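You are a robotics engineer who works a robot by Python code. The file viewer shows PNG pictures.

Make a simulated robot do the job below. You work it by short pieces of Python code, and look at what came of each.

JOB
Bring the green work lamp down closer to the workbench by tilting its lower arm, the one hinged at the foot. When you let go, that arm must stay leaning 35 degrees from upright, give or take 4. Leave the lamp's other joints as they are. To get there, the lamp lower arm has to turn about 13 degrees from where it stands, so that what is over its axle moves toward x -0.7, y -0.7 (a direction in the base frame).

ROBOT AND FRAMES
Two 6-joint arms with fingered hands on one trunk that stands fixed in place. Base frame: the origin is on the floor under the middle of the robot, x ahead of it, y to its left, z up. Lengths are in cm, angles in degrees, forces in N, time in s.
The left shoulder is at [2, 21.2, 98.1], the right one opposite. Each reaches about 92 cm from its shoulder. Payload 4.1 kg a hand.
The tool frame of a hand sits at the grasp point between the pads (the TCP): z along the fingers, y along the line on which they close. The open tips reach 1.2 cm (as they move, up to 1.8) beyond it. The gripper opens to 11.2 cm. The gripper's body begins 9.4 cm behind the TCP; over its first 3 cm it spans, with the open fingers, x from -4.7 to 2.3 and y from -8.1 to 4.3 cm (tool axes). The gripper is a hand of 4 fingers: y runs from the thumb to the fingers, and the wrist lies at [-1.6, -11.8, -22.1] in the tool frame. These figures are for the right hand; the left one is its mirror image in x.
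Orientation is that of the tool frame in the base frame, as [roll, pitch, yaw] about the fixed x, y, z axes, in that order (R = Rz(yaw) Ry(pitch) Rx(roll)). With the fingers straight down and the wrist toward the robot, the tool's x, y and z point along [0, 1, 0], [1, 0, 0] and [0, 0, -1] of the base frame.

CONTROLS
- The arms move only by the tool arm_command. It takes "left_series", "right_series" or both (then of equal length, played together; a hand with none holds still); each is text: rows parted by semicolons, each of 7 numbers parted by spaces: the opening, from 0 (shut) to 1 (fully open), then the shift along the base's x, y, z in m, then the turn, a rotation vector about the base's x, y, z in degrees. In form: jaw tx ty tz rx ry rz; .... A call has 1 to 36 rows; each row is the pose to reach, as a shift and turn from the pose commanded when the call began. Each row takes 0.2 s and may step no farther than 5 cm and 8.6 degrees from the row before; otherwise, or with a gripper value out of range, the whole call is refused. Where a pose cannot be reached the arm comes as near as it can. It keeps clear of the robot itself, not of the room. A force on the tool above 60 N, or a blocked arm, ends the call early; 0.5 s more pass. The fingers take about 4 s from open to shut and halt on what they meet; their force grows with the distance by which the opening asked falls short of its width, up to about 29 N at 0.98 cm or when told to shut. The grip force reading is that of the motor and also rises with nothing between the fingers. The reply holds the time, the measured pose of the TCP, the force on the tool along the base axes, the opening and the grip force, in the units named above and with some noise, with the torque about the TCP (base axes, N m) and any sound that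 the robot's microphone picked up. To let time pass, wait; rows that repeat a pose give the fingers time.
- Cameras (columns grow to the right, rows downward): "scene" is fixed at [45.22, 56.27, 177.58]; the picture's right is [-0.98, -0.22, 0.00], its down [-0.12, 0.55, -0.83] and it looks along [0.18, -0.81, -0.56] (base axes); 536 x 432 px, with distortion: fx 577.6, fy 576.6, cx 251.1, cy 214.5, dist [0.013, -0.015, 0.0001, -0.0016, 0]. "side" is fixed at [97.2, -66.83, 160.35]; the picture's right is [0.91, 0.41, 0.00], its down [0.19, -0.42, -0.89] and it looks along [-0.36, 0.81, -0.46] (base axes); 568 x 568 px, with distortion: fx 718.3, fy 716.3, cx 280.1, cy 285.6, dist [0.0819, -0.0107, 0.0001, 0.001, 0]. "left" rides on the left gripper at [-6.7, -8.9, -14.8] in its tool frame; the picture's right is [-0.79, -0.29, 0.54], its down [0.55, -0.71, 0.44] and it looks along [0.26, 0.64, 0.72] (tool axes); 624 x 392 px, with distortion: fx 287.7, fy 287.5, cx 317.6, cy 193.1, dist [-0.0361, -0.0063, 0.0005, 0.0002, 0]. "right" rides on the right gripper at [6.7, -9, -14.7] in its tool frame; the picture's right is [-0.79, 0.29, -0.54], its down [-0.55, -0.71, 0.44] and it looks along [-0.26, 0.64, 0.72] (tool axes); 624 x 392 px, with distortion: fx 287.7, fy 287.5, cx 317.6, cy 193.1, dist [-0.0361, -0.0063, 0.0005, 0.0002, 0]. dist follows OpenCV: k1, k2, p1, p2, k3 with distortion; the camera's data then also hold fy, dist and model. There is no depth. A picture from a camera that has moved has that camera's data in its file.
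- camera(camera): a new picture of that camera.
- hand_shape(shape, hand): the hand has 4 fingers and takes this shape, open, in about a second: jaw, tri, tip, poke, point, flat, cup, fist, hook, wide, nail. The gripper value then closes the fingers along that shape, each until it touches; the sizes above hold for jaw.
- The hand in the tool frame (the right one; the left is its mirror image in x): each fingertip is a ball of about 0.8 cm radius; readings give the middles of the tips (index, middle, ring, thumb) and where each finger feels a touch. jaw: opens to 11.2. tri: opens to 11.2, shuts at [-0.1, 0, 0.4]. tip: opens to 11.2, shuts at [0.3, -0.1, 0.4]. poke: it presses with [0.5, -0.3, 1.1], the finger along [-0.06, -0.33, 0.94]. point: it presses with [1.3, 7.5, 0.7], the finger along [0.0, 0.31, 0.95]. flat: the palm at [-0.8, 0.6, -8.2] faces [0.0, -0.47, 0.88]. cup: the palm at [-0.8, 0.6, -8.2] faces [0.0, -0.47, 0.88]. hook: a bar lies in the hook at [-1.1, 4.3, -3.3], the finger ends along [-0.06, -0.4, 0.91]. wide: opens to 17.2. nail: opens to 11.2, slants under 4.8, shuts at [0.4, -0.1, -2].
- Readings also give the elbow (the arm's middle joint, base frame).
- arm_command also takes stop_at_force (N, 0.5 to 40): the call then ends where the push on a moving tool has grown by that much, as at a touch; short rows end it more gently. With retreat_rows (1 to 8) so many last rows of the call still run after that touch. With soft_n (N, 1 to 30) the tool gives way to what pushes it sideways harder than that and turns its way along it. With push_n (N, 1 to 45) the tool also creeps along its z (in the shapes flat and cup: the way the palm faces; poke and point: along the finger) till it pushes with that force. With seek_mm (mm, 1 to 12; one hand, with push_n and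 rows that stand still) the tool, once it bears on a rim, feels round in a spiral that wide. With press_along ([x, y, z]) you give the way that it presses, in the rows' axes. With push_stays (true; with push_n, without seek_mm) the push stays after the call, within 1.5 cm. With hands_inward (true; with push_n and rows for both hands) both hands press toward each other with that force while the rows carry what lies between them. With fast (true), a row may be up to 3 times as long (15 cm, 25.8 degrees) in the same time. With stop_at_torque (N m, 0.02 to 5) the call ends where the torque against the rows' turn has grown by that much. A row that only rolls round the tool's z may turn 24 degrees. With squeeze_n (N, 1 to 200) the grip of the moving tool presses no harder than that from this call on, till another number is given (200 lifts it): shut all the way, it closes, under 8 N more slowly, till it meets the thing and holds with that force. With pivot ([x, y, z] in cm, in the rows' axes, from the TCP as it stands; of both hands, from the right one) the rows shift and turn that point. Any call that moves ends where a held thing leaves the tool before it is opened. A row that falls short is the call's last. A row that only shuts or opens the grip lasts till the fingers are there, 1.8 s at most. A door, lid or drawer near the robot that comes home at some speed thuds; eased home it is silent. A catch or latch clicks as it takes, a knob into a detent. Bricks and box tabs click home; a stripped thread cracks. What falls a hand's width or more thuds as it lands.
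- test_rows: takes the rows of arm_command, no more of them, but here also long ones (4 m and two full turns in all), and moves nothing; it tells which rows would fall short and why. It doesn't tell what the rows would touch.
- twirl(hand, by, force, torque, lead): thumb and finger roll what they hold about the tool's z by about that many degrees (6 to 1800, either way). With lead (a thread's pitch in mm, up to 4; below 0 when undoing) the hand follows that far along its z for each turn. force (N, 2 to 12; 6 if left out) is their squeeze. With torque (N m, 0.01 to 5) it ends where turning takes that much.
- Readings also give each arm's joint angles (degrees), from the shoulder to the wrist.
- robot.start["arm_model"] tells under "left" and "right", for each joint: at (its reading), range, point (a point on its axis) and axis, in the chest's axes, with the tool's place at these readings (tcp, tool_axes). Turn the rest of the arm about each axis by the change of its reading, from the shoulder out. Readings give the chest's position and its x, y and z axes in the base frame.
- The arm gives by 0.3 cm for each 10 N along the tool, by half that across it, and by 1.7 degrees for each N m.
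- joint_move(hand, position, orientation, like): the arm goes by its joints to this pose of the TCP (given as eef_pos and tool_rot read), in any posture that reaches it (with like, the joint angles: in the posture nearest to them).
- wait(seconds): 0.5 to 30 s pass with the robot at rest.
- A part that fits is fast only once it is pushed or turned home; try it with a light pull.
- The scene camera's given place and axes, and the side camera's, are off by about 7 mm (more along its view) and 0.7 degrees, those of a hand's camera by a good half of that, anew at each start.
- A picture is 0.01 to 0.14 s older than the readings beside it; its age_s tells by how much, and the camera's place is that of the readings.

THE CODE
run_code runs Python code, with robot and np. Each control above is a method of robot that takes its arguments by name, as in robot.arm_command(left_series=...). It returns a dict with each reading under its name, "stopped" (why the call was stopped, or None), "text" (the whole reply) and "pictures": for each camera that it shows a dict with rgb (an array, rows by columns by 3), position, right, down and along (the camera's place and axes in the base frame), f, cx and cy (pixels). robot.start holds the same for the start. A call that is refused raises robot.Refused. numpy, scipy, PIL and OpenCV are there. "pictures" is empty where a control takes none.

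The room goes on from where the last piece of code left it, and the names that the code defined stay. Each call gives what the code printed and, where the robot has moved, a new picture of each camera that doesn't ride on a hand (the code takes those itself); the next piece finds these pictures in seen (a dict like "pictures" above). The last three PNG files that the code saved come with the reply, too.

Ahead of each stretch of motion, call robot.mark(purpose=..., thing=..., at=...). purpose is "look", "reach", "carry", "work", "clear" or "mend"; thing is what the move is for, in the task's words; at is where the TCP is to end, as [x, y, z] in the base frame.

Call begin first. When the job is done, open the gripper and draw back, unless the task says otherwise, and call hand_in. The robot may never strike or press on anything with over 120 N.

Request:
begin()

```text
The code runs in /workdir/runs/start0.
clock: 0.0
left_eef_pos: [31.25, 7.49, 130.39]
left_tool_rot: [180.0, 0.0, 84.1]
left_contact_force: [0.2, 0.3, -0.5]
left_torque: [0.0, -0.03, -0.06]
left_width: 11.16
left_grip_force: 0.1
left_shape: jaw
left_fingertips: [[-1.12, 6.29, 0.4], [1.13, 6.39, 0.4], [3.35, 6.4, 0.03], [0.02, -6.36, 0.2]]
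left_joint angles: [-66.8, 4.2, 0.0, 79.7, -39.5, 92.5, 51.1]
left_elbow: [4.27, 28.62, 134.92]
right_eef_pos: [33.41, -20.55, 130.39]
right_tool_rot: [179.9, 0.0, 84.1]
right_contact_force: [-0.2, -0.1, -0.5]
right_torque: [0.01, -0.04, 0.0]
right_width: 11.16
right_grip_force: 0.0
right_shape: jaw
right_fingertips: [[1.19, 6.39, 0.39], [-1.13, 6.43, 0.39], [-3.39, 6.43, -0.01], [0.0, -6.42, 0.19]]
right_joint angles: [-53.8, -4.1, 0.0, 81.9, -42.9, 94.0, 46.5]
right_elbow: [2.55, -33.22, 133.51]
chest position: [-0.0, -0.05, 98.08]
chest axes: [[1.0, 0.0, 0.0], [0.0, 1.0, 0.0], [0.0, 0.0, 1.0]]
at 0 s; pictures: scene, side
```

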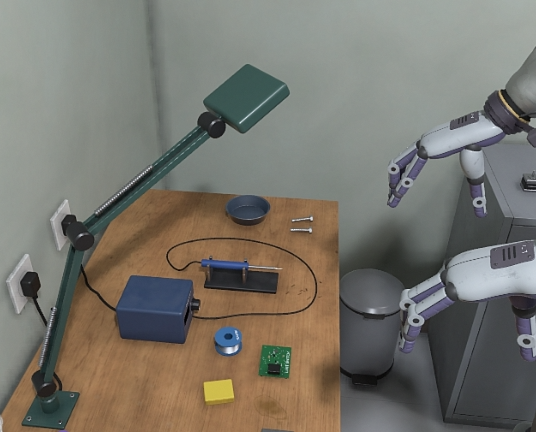

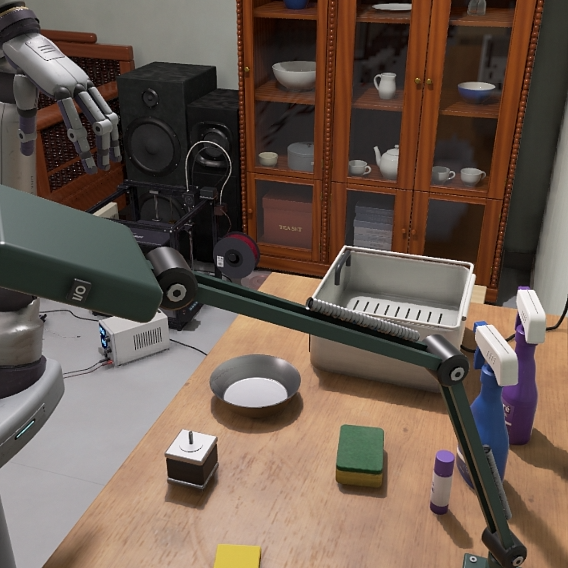

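```python
from PIL import Image
import cv2
print(robot.start.keys())
print(robot.start['arm_model'])
P={}
for c in ['scene','side','left','right']:
    r=robot.camera(camera=c)
    P[c]=r['pictures'][c]
    print(c,{k:v for k,v in P[c].items() if k!='rgb'})
def save(p,name,s=2,box=None):
    im=Image.fromarray(p['rgb'] if isinstance(p,dict) else p)
    if box: im=im.crop(box)
    im=im.resize((int(im.width*s),int(im.height*s)),Image.BICUBIC)
    im.save(name)
save(P['scene'],'scene.png',2.5)
save(P['side'],'side.png',2)
save(np.vstack([P['left']['rgb'],P['right']['rgb']]),'hands.png',1.5)
```

```text
dict_keys(['stopped', 'text', 'clock', 'left_eef_pos', 'left_tool_rot', 'left_contact_force', 'left_torque', 'left_width', 'left_grip_force', 'left_shape', 'left_fingertips', 'left_joint angles', 'left_elbow', 'right_eef_pos', 'right_tool_rot', 'right_contact_force', 'right_torque', 'right_width', 'right_grip_force', 'right_shape', 'right_fingertips', 'right_joint angles', 'right_elbow', 'chest position', 'chest axes', 'pictures', 'arm_model'])
{'left': {'at': [-66.78, 4.23, 0.0, 79.7, -39.48, 92.52, 51.11], 'range': [[-129.0, 129.0], [-84.0, 118.0], [0.0, 0.0], [2.0, 147.0], [-164.0, 164.0], [-115.0, 115.0], [-172.0, 172.0]], 'point': [[2.0, 15.66, -15.14], [2.0, 21.19, 0.0], [2.32, 24.3, 10.72], [4.51, 28.33, 36.63], [7.88, 22.51, 43.61], [19.64, 10.32, 54.42], [23.83, 9.89, 48.82]], 'axis': [[0.0, 0.3429, 0.9394], [0.919, 0.3704, -0.1352], [0.0, 0.0, 0.0], [0.919, 0.3704, -0.1352], [-0.3921, 0.8222, -0.4126], [0.6828, 0.5607, 0.4684], [-0.5986, 0.0619, 0.7987]], 'slides': [False, False, False, False, False, False, False], 'tcp': [31.23, 7.47, 32.28], 'tool_axes': [[0.1027, 0.9947, -0.0001], [0.9947, -0.1027, 0.0], [0.0, -0.0001, -1.0]]}, 'right': {'at': [-53.78, -4.07, 0.0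, 81.9, -42.88, 94.0, 46.54], 'range': [[-129.0, 129.0], [-84.0, 118.0], [0.0, 0.0], [2.0, 147.0], [-164.0, 164.0], [-115.0, 115.0], [-172.0, 172.0]], 'point': [[2.0, -15.66, -15.14], [2.0, -21.19, 0.0], [1.53, -25.61, 10.24], [2.58, -33.27, 35.39], [7.32, -29.06, 42.72], [21.51, -20.95, 54.4], [25.7, -21.38, 48.81]], 'axis': [[0.0, 0.3429, -0.9394], [-0.8067, 0.5551, 0.2026], [0.0, 0.0, 0.0], [-0.8067, 0.5551, 0.2026], [0.5777, 0.6685, 0.4685], [-0.5063, 0.7436, -0.4367], [0.5985, -0.0616, -0.7988]], 'slides': [False, False, False, False, False, False, False], 'tcp': [33.44, -20.52, 32.26], 'tool_axes': [[0.1024, 0.9947, 0.0], [0.9948, -0.1024, -0.0002], [-0.0002, 0.0001, -1.0]]}}
scene {'position': array([ 45.22,  56.27, 177.58]), 'right': array([-0.9764, -0.2159,  0.    ]), 'down': array([-0.1218,  0.5511, -0.8255]), 'along': array([ 0.1782, -0.8061, -0.5644]), 'f': 577.6, 'cx': 251.1, 'cy': 214.5, 'fy': 576.6, 'dist': array([ 0.013 , -0.015 ,  0.0001, -0.0016,  0.    ]), 'model': 'radial', 'age_s': 0.035}
side {'position': array([ 97.2 , -66.83, 160.35]), 'right': array([0.9125, 0.4092, 0.    ]), 'down': array([ 0.1883, -0.4199, -0.8878]), 'along': array([-0.3633,  0.8101, -0.4602]), 'f': 718.3, 'cx': 280.1, 'cy': 285.6, 'fy': 716.3, 'dist': array([ 0.0819, -0.0107,  0.0001,  0.001 ,  0.    ]), 'model': 'radial', 'age_s': 0.028}
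left {'position': array([ 21.57,   1.71, 145.04]), 'right': array([-0.3659, -0.7591, -0.5384]), 'down': array([-0.6498,  0.6225, -0.4361]), 'along': array([ 0.6662,  0.1903, -0.7211]), 'f': 287.7, 'cx': 317.6, 'cy': 193.1, 'fy': 287.5, 'dist': array([-0.0361, -0.0063,  0.0005,  0.0002,  0.    ]), 'model': 'radial', 'age_s': 0.028}
right {'position': array([ 25.3 , -12.94, 145.03]), 'right': array([ 0.2035, -0.8175,  0.5388]), 'down': array([-0.7634, -0.477 , -0.4354]), 'along': array([ 0.613 , -0.3228, -0.7211]), 'f': 287.7, 'cx': 317.6, 'cy': 193.1, 'fy': 287.5, 'dist': array([-0.0361, -0.0063,  0.0005,  0.0002,  0.    ]), 'model': 'radial', 'age_s': 0.027}
at 0 s; pictures: scene.png, side.png, hands.png
```

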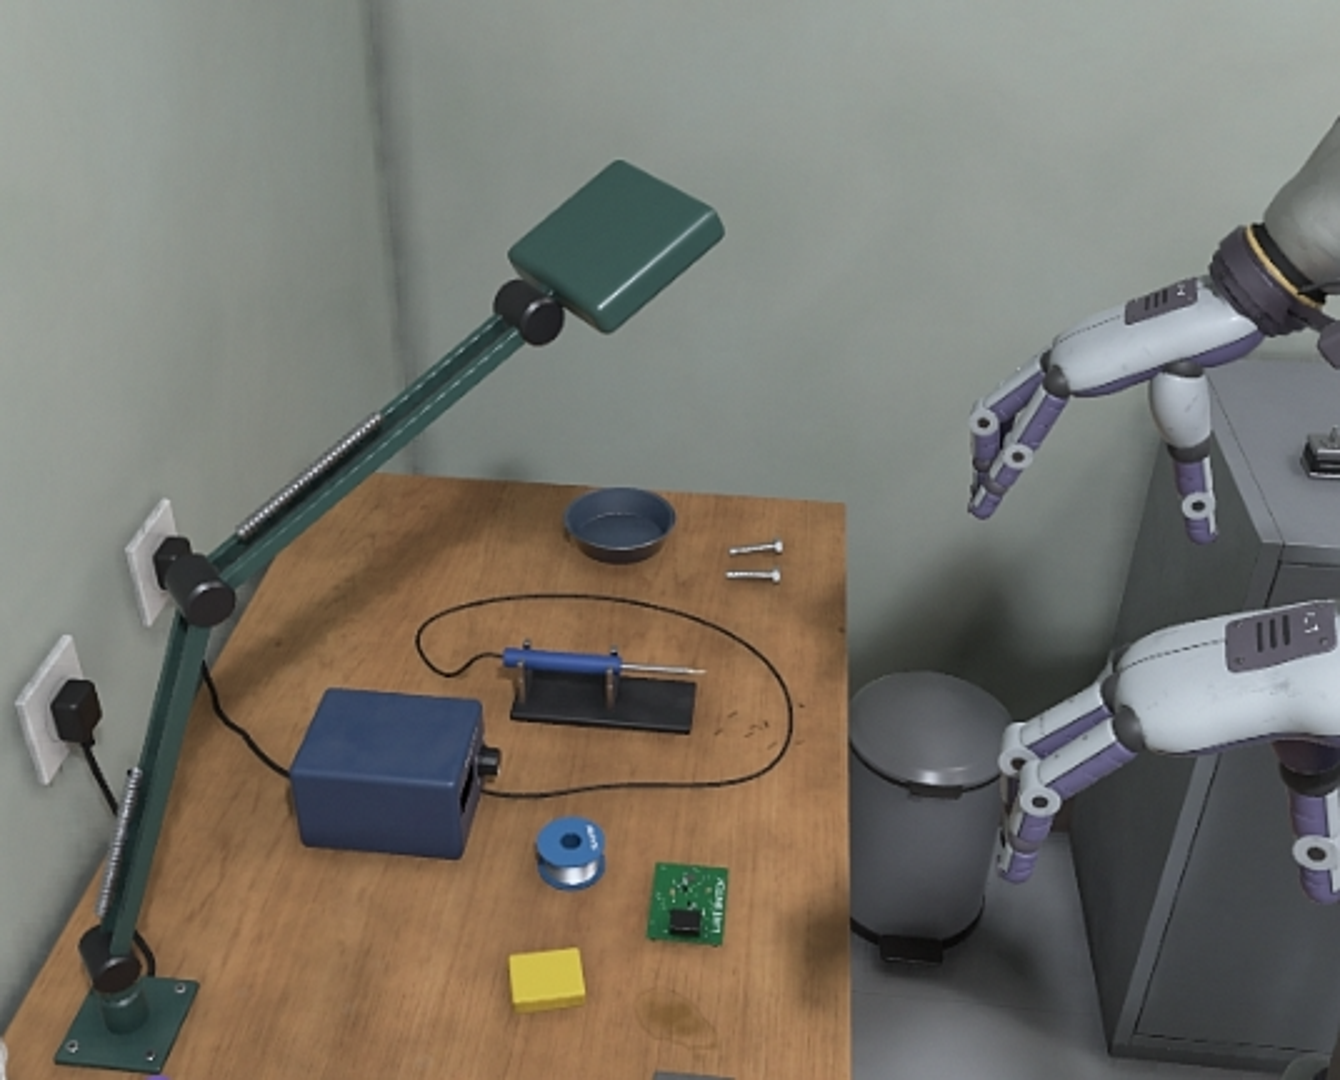

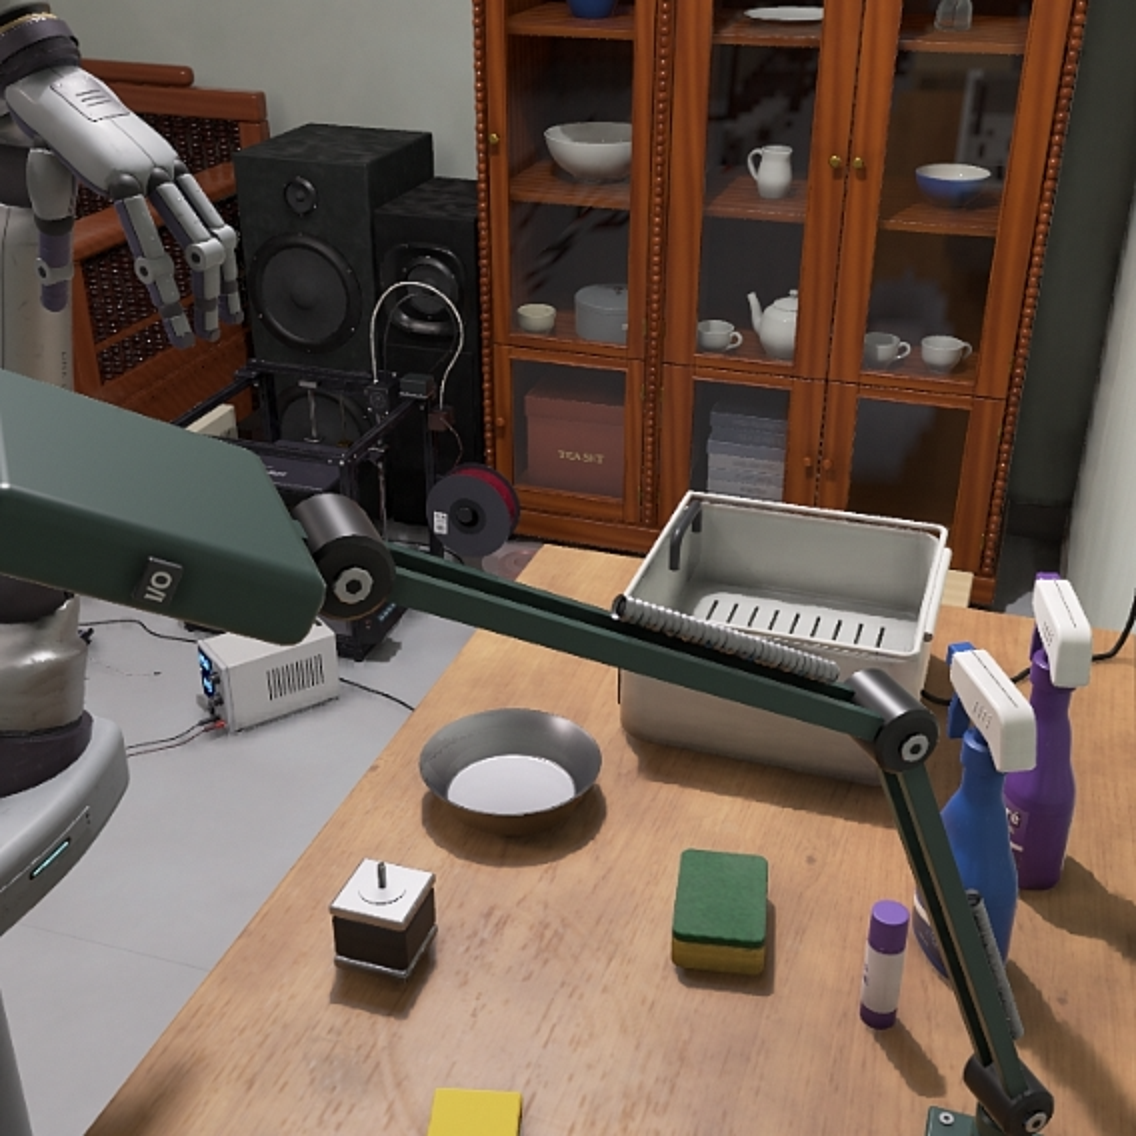

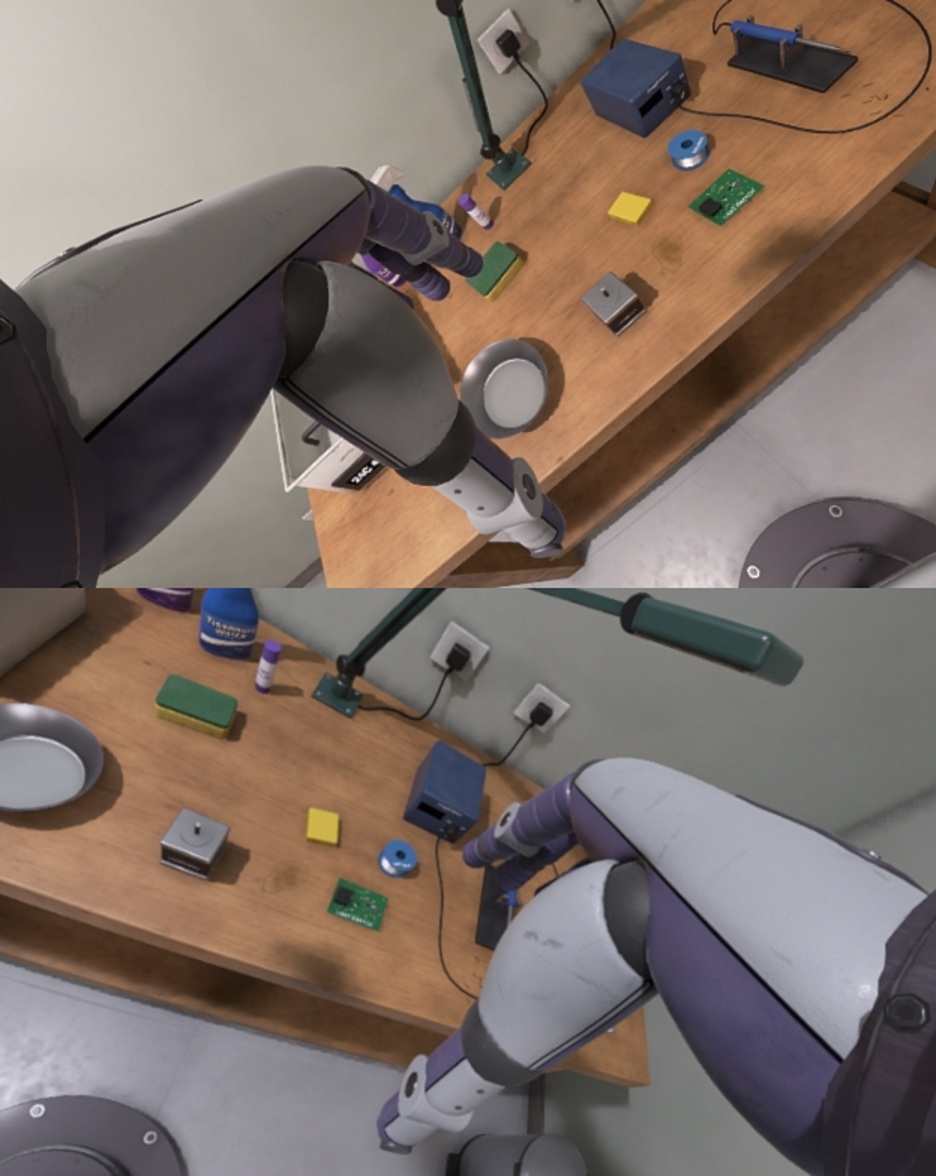

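```python
def avgpic(c,n=8):
    ps=[robot.camera(camera=c)['pictures'][c] for i in range(n)]
    p=dict(ps[-1]); p['rgb']=np.mean([q['rgb'].astype(float) for q in ps],0).round().astype(np.uint8)
    return p
P0={c:avgpic(c) for c in ['scene','side','left','right']}
from PIL import ImageDraw
def crop(p,box,s=8,grid=10,gamma=0.7,pts=None,lines=None):
    a=(255*(p['rgb']/255.)**gamma).astype(np.uint8)
    im=Image.fromarray(a).crop(box)
    im=im.resize((im.width*s,im.height*s),Image.BICUBIC)
    d=ImageDraw.Draw(im)
    f=lambda u:((u[0]-box[0]+.5)*s,(u[1]-box[1]+.5)*s)
    if grid:
        for x in range(-(-box[0]//grid)*grid,box[2],grid):
            X=(x-box[0]+.5)*s; d.line([X,0,X,8],fill='yellow'); d.text((X+2,8),str(x),fill='yellow')
            for y in range(-(-box[1]//grid)*grid,box[3],grid):
                Y=(y-box[1]+.5)*s; d.ellipse([X-1,Y-1,X+1,Y+1],fill='yellow')
        for y in range(-(-box[1]//grid)*grid,box[3],grid):
            Y=(y-box[1]+.5)*s; d.text((2,Y),str(y),fill='yellow')
    for u in (pts if pts is not None else []):
        X,Y=f(u); d.ellipse([X-2,Y-2,X+2,Y+2],fill='red')
    for l in (lines or []):
        d.line([f(u) for u in l],fill='red',width=1)
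    return im
def tile(ims,name):
    W=sum(i.width for i in ims);H=max(i.height for i in ims)
    o=Image.new('RGB',(W,H));x=0
    for i in ims:o.paste(i,(x,0));x+=i.width
    o.save(name)
tile([crop(P0['scene'],(10,340,100,432)),crop(P0['scene'],(45,195,125,287))],'a.png')
tile([crop(P0['side'],(455,480,545,568)),crop(P0['side'],(405,320,490,410))],'b.png')
tile([crop(P0['left'],(280,0,370,135),7),crop(P0['right'],(200,0,310,95),7)],'c.png')
```

```text
at 0 s; pictures: a.png, b.png, c.png
```

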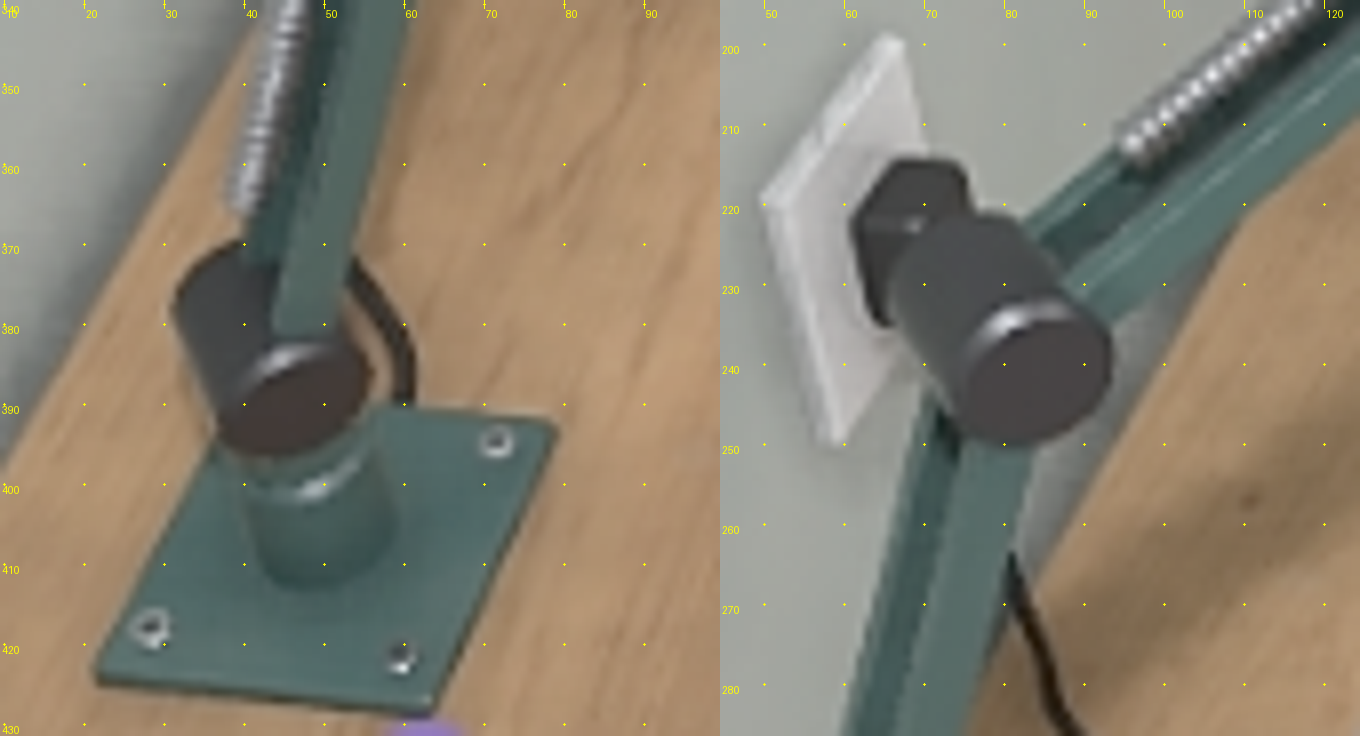

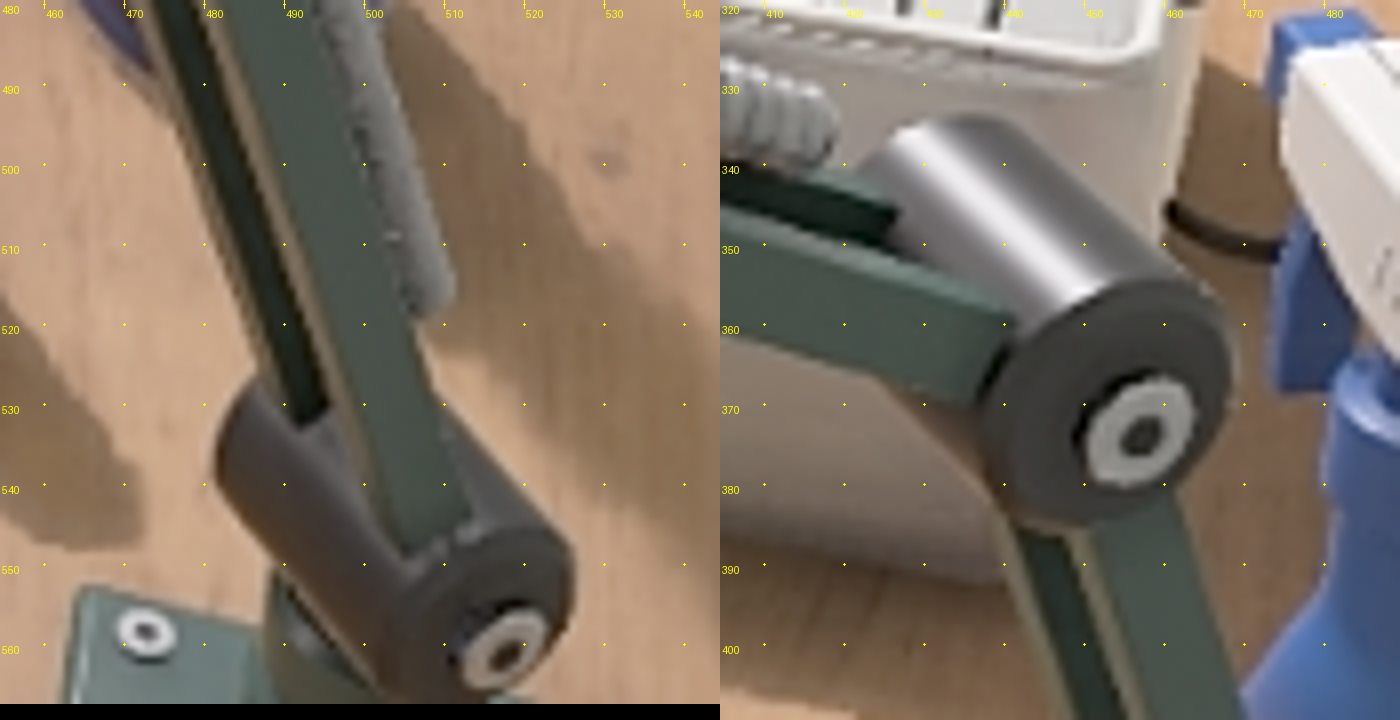

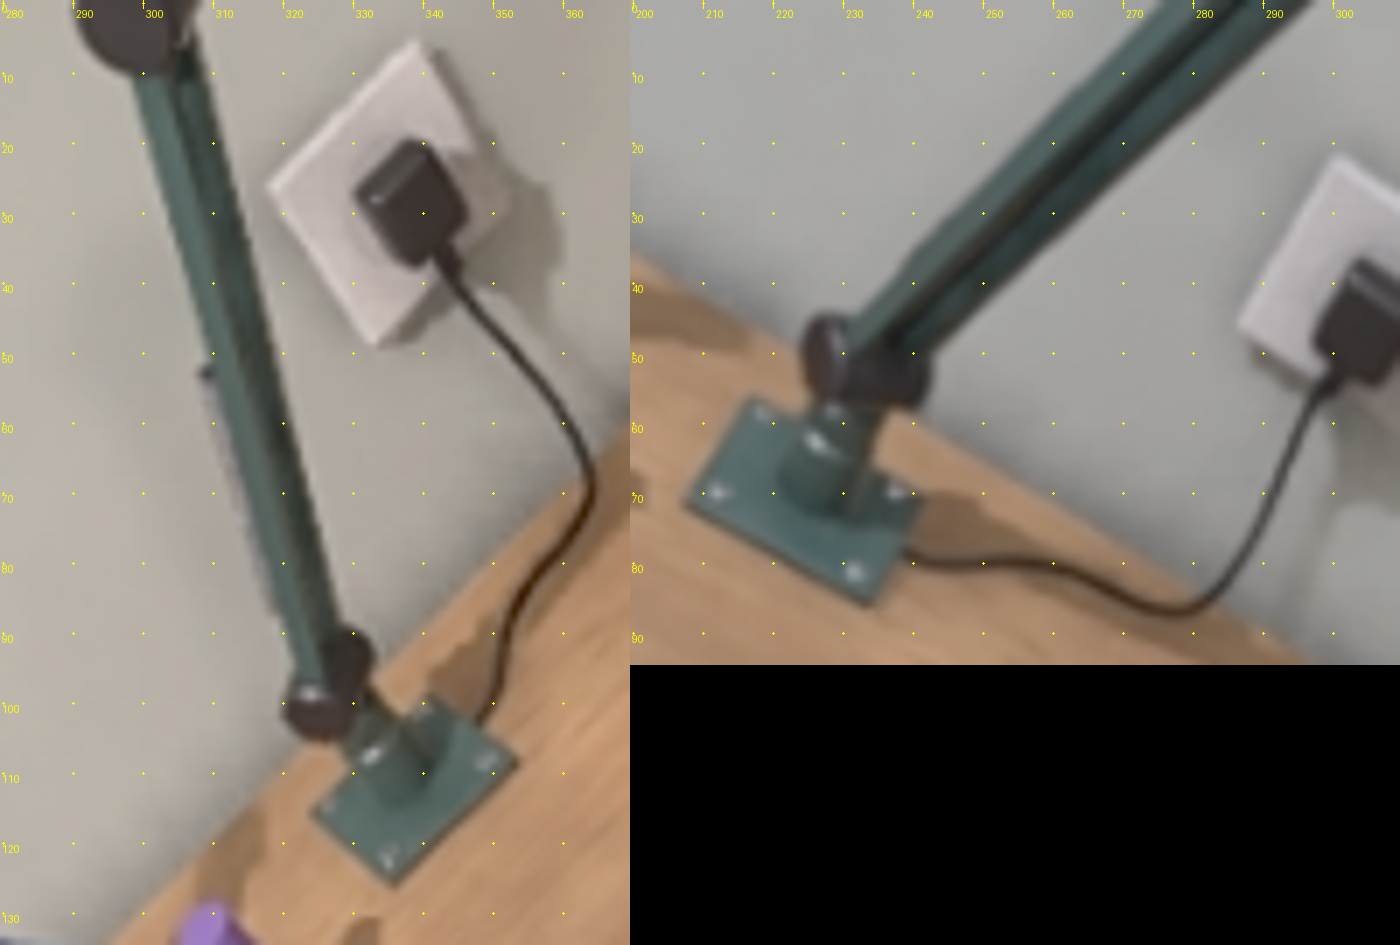

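```python
from scipy.spatial.transform import Rotation as Rot
from scipy.optimize import least_squares
def Kof(p): return np.array([[p['f'],0,p['cx']],[0,p['fy'],p['cy']],[0,0,1.]])
def Rof(p):
    R=np.array([p['right'],p['down'],p['along']]); U,S,V=np.linalg.svd(R); return U@V
def proj(p,X):
    X=np.atleast_2d(np.array(X,float)); Y=(X-p['position'])@Rof(p).T
    u,_=cv2.projectPoints(Y,np.zeros(3),np.zeros(3),Kof(p),np.array(p['dist'],float))
    return u.reshape(-1,2)
def ray(p,u):
    n=cv2.undistortPoints(np.array([[u]],float),Kof(p),np.array(p['dist'],float)).ravel()
    d=Rof(p).T@np.array([n[0],n[1],1]); return d/np.linalg.norm(d)
def tri(PP,obs):
    A=np.zeros((3,3));b=np.zeros(3)
    for c,u in obs.items():
        d=ray(PP[c],u);M=np.eye(3)-np.outer(d,d);A+=M;b+=M@PP[c]['position']
    X=np.linalg.solve(A,b)
    return X,{c:(proj(PP[c],X)[0]-u).round(1) for c,u in obs.items()}
obs={'foot':dict(scene=(43.5,382.8),side=(503.7,547),left=(326.3,97),right=(233.3,51.3)),
'elbow':dict(scene=(79.5,235.7),side=(445.5,359.5)),
'head':dict(scene=(211.3,124.8),side=(171.5,278.5)),
's1':dict(scene=(59.5,421.8),side=(472.7,558.5),left=(335.2,122.3),right=(212,70)),
's2':dict(scene=(71.5,394.7),left=(349,108.7),right=(231.5,81.2)),
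's3':dict(scene=(28.3,417.9),left=(326.7,114.6),right=(218.3,58.6)),
}
X={}
for k,o in obs.items():
    X[k],e=tri(P0,o);print(k,X[k].round(2),e)
for a,b in [('foot','elbow'),('elbow','head')]:
    d=X[b]-X[a];print(np.linalg.norm(d),np.degrees(np.arctan2(np.hypot(*d[:2]),d[2])),np.degrees(np.arctan2(d[1],d[0])))
tile([crop(P0['scene'],(190,55,295,145),6),crop(P0['scene'],(190,320,300,432),6)],'a.png')
tile([crop(P0['side'],(130,230,220,330),6),crop(P0['side'],(150,420,280,568),6)],'b.png')
tile([crop(P0['left'],(380,80,515,230),5),crop(P0['right'],(100,130,290,240),5)],'c.png')
```

```text
foot [95.48 -1.5  95.33] {'scene': array([-0.7,  1.6]), 'side': array([-3. ,  0.4]), 'left': array([-1.4,  0.1]), 'right': array([1.8, 0.7])}
elbow [ 87.83  -9.48 123.42] {'scene': array([-2.5, -0.4]), 'side': array([-4.2,  0.9])}
head [ 70.3  -26.71 136.28] {'scene': array([-0.4,  0.2]), 'side': array([-0.9, -0.2])}
s1 [92.15  1.21 88.88] {'scene': array([0.1, 1.8]), 'side': array([-3.5,  2.3]), 'left': array([-1.9, -0.3]), 'right': array([1.4, 0.1])}
s2 [92.5  -4.59 88.93] {'scene': array([1.5, 2.1]), 'left': array([-1.4, -0.2]), 'right': array([1.7, 0.6])}
s3 [97.63  1.69 88.93] {'scene': array([1.6, 2.2]), 'left': array([-1.6, -0. ]), 'right': array([2. , 0.8])}
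30.1870781535792 21.484299360309464 -133.75782971846976
27.737509580853736 62.37334708289603 -135.49885004154117
at 0 s; pictures: a.png, b.png, c.png
```

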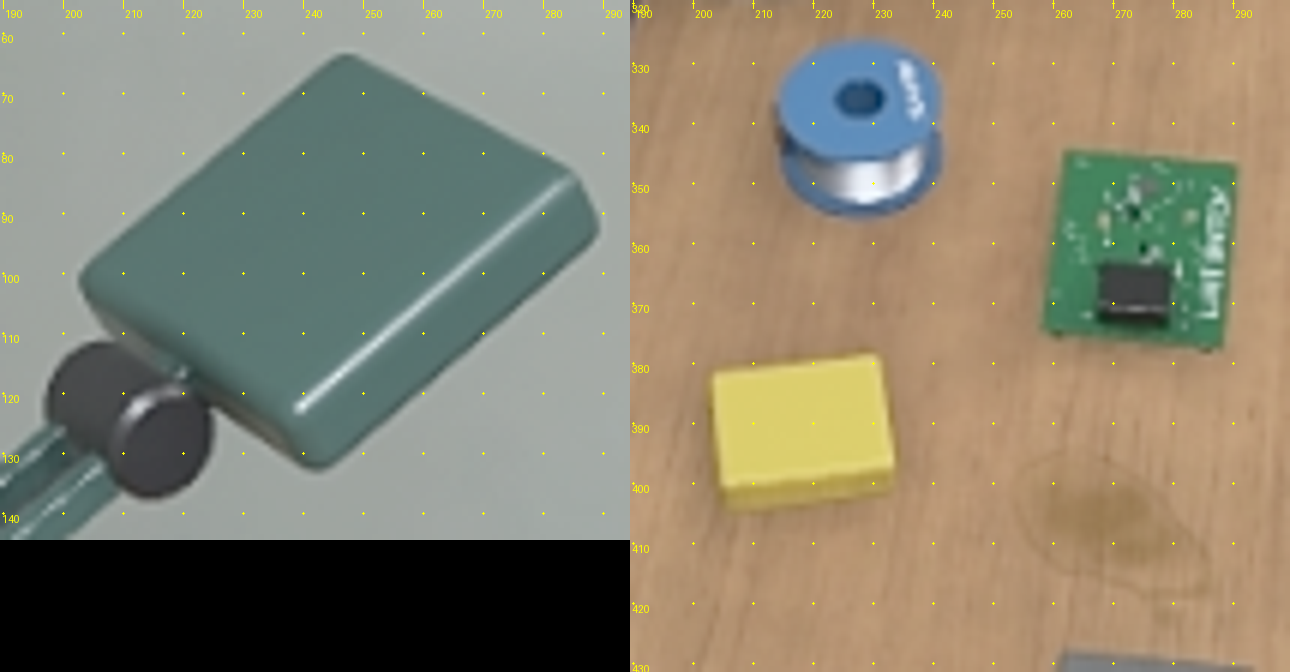

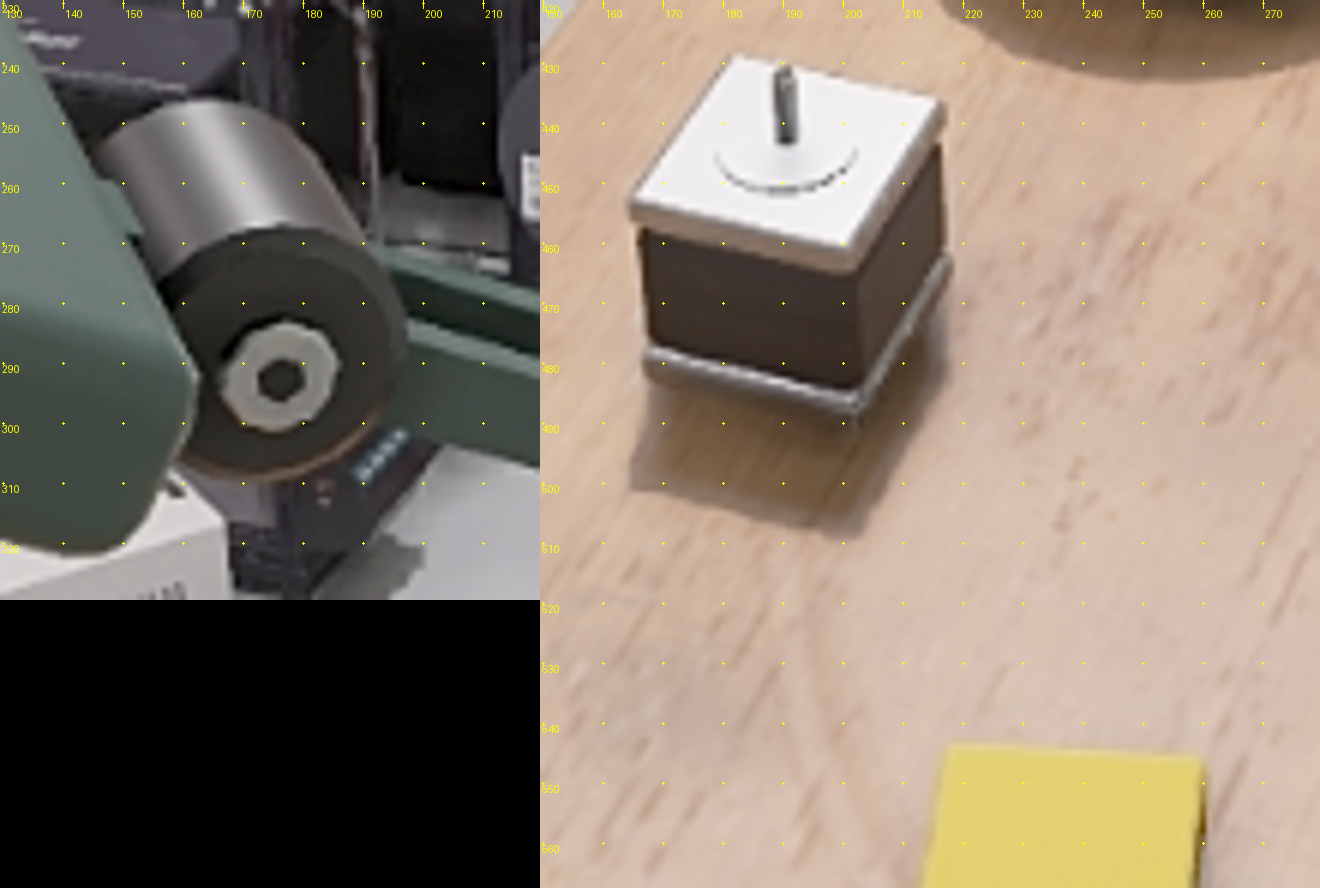

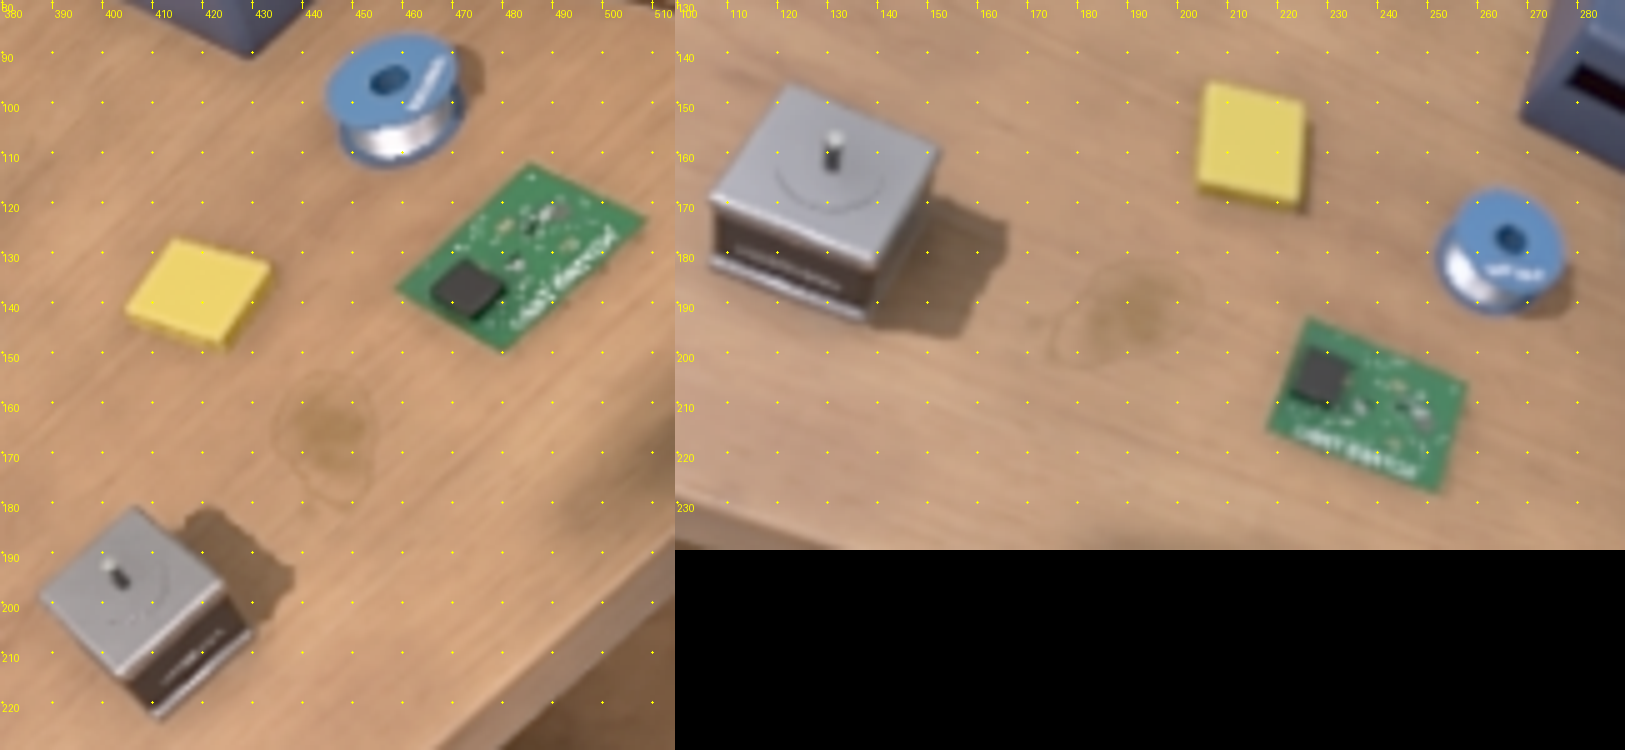

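```python
S=robot.start
def pose(r,h): return np.array(r[h+'_eef_pos']),Rot.from_euler('xyz',r[h+'_tool_rot'],degrees=True).as_matrix()
tips={}
for h in ['left','right']:
    p,R=pose(S,h); tips[h]=p+np.array(S[h+'_fingertips'])@R.T
al=np.vstack([tips['left'],tips['right']])
for c in P0: print(c,proj(P0[c],al).round(1).tolist())
tile([crop(P0['scene'],(375,160,500,230),6,pts=proj(P0['scene'],al)),crop(P0['scene'],(390,300,536,375),6,pts=proj(P0['scene'],al))],'a.png')
tile([crop(P0['side'],(0,110,135,190),8,pts=proj(P0['side'],al))],'b.png')
tile([crop(P0['left'],(260,130,400,392),4,pts=proj(P0['left'],tips['left'])),crop(P0['right'],(230,130,370,392),4,pts=proj(P0['right'],tips['right']))],'c.png')
def frame(tilt,az):
    t=np.radians(tilt);a=np.radians(az);d=np.array([np.cos(a),np.sin(a),0]);up=np.array([0,0,1.])
    x=np.sin(t)*d+np.cos(t)*up; z=-np.cos(t)*d+np.sin(t)*up; y=np.cross(z,x)
    return np.array([x,y,z]).T
def row(j,p0,R0,p,R):
    return ' '.join('%.5f'%v for v in [j,*((p-p0)/100),*Rot.from_matrix(R@R0.T).as_rotvec(degrees=True)])
p0,R0=pose(S,'right')
F=frame(21.7,-135);print(F)
for s in [18,21,23,25]:
  for tl in [21.7,12]:
    g=X['foot']+s*F[:,0]
    r=robot.test_rows(right_series=row(1,p0,R0,g,frame(tl,-135)))
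    print(s,tl,g.round(1),r['text'])
```

```text
scene [[412.9, 322.4], [410.1, 336.0], [408.5, 347.9], [532.9, 355.1], [394.3, 200.5], [395.8, 192.7], [397.9, 183.3], [483.8, 210.2]]
side [[89.7, 172.8], [102.2, 168.3], [113.3, 161.2], [26.2, 154.0], [-52.4, 250.5], [-73.0, 259.1], [-95.7, 264.1], [-146.3, 227.3]]
left [[308.0, 177.3], [285.4, 192.5], [261.5, 205.7], [355.0, 359.6], [565.0, -67.5], [589.5, -84.7], [609.9, -102.8], [679.0, 24.5]]
right [[-60.1, -15.7], [-52.0, -16.7], [13.4, 14.3], [31540.7, 4289.7], [326.3, 177.2], [349.5, 193.5], [374.1, 207.0], [277.8, 364.4]]
[[-0.26145044  0.70710678  0.65699594]
 [-0.26145044 -0.70710678  0.65699594]
 [ 0.92913257  0.          0.36974676]]
18 21.7 [ 90.8  -6.2 112.1] right hand would fall short: row 1 (row 1: the arm can't take that pose from this posture; short by 32.1 cm and 61.0 degrees; no clear posture reaches the last pose from here)
right fingertips at the last pose, as now bent (base frame): [[95.2, -10.7, 113.3], [95.9, -10.1, 111.1], [96.2, -9.8, 108.8], [86.4, -1.5, 112.1]]
18 12 [ 90.8  -6.2 112.1] right hand would fall short: row 1 (row 1: the arm can't take that pose from this posture; short by 29.5 cm and 51.0 degrees; no clear posture reaches the last pose from here)
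right fingertips at the last pose, as now bent (base frame): [[95.4, -10.5, 113.3], [95.8, -10.2, 111.0], [95.8, -10.2, 108.7], [86.4, -1.5, 112.0]]
21 21.7 [ 90.   -7.  114.8] right hand would fall short: row 1 (row 1: the arm can't take that pose from this posture; short by 30.8 cm and 59.0 degrees; no clear posture reaches the last pose from here)
right fingertips at the last pose, as now bent (base frame): [[94.4, -11.5, 116.0], [95.1, -10.9, 113.9], [95.4, -10.6, 111.6], [85.6, -2.3, 114.8]]
21 12 [ 90.   -7.  114.8] right hand would fall short: row 1 (row 1: the arm can't take that pose from this posture; short by 27.8 cm and 49.0 degrees; no clear posture reaches the last pose from here)
right fingertips at the last pose, as now bent (base frame): [[94.6, -11.3, 116.0], [95.0, -11.0, 113.8], [95.1, -11.0, 111.5], [85.6, -2.3, 114.8]]
23 21.7 [ 89.5  -7.5 116.7] right hand would fall short: row 1 (row 1: the arm can't take that pose from this posture; short by 29.2 cm and 58.0 degrees; no clear posture reaches the last pose from here)
right fingertips at the last pose, as now bent (base frame): [[93.9, -12.0, 117.9], [94.6, -11.4, 115.8], [94.9, -11.1, 113.5], [85.1, -2.8, 116.7]]
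23 12 [ 89.5  -7.5 116.7] right hand would fall short: row 1 (row 1: the arm can't take that pose from this posture; short by 26.9 cm and 48.0 degrees; no clear posture reaches the last pose from here)
right fingertips at the last pose, as now bent (base frame): [[94.1, -11.8, 117.9], [94.5, -11.6, 115.6], [94.5, -11.5, 113.3], [85.1, -2.8, 116.7]]
25 21.7 [ 88.9  -8.  118.6] right hand would fall short: row 1 (row 1: the arm can't take that pose from this posture; short by 27.9 cm and 56.0 degrees; another posture of the arm reaches the last pose)
right fingertips at the last pose, as now bent (base frame): [[93.4, -12.5, 119.8], [94.0, -12.0, 117.6], [94.4, -11.6, 115.3], [84.6, -3.3, 118.6]]
25 12 [ 88.9  -8.  118.6] right hand would fall short: row 1 (row 1: the arm can't take that pose from this posture; short by 25.4 cm and 46.0 degrees; no clear posture reaches the last pose from here)
right fingertips at the last pose, as now bent (base frame): [[93.5, -12.3, 119.8], [93.9, -12.1, 117.5], [94.0, -12.0, 115.2], [84.6, -3.3, 118.5]]
at 0 s; pictures: scene, side, a.png, b.png, c.png
```

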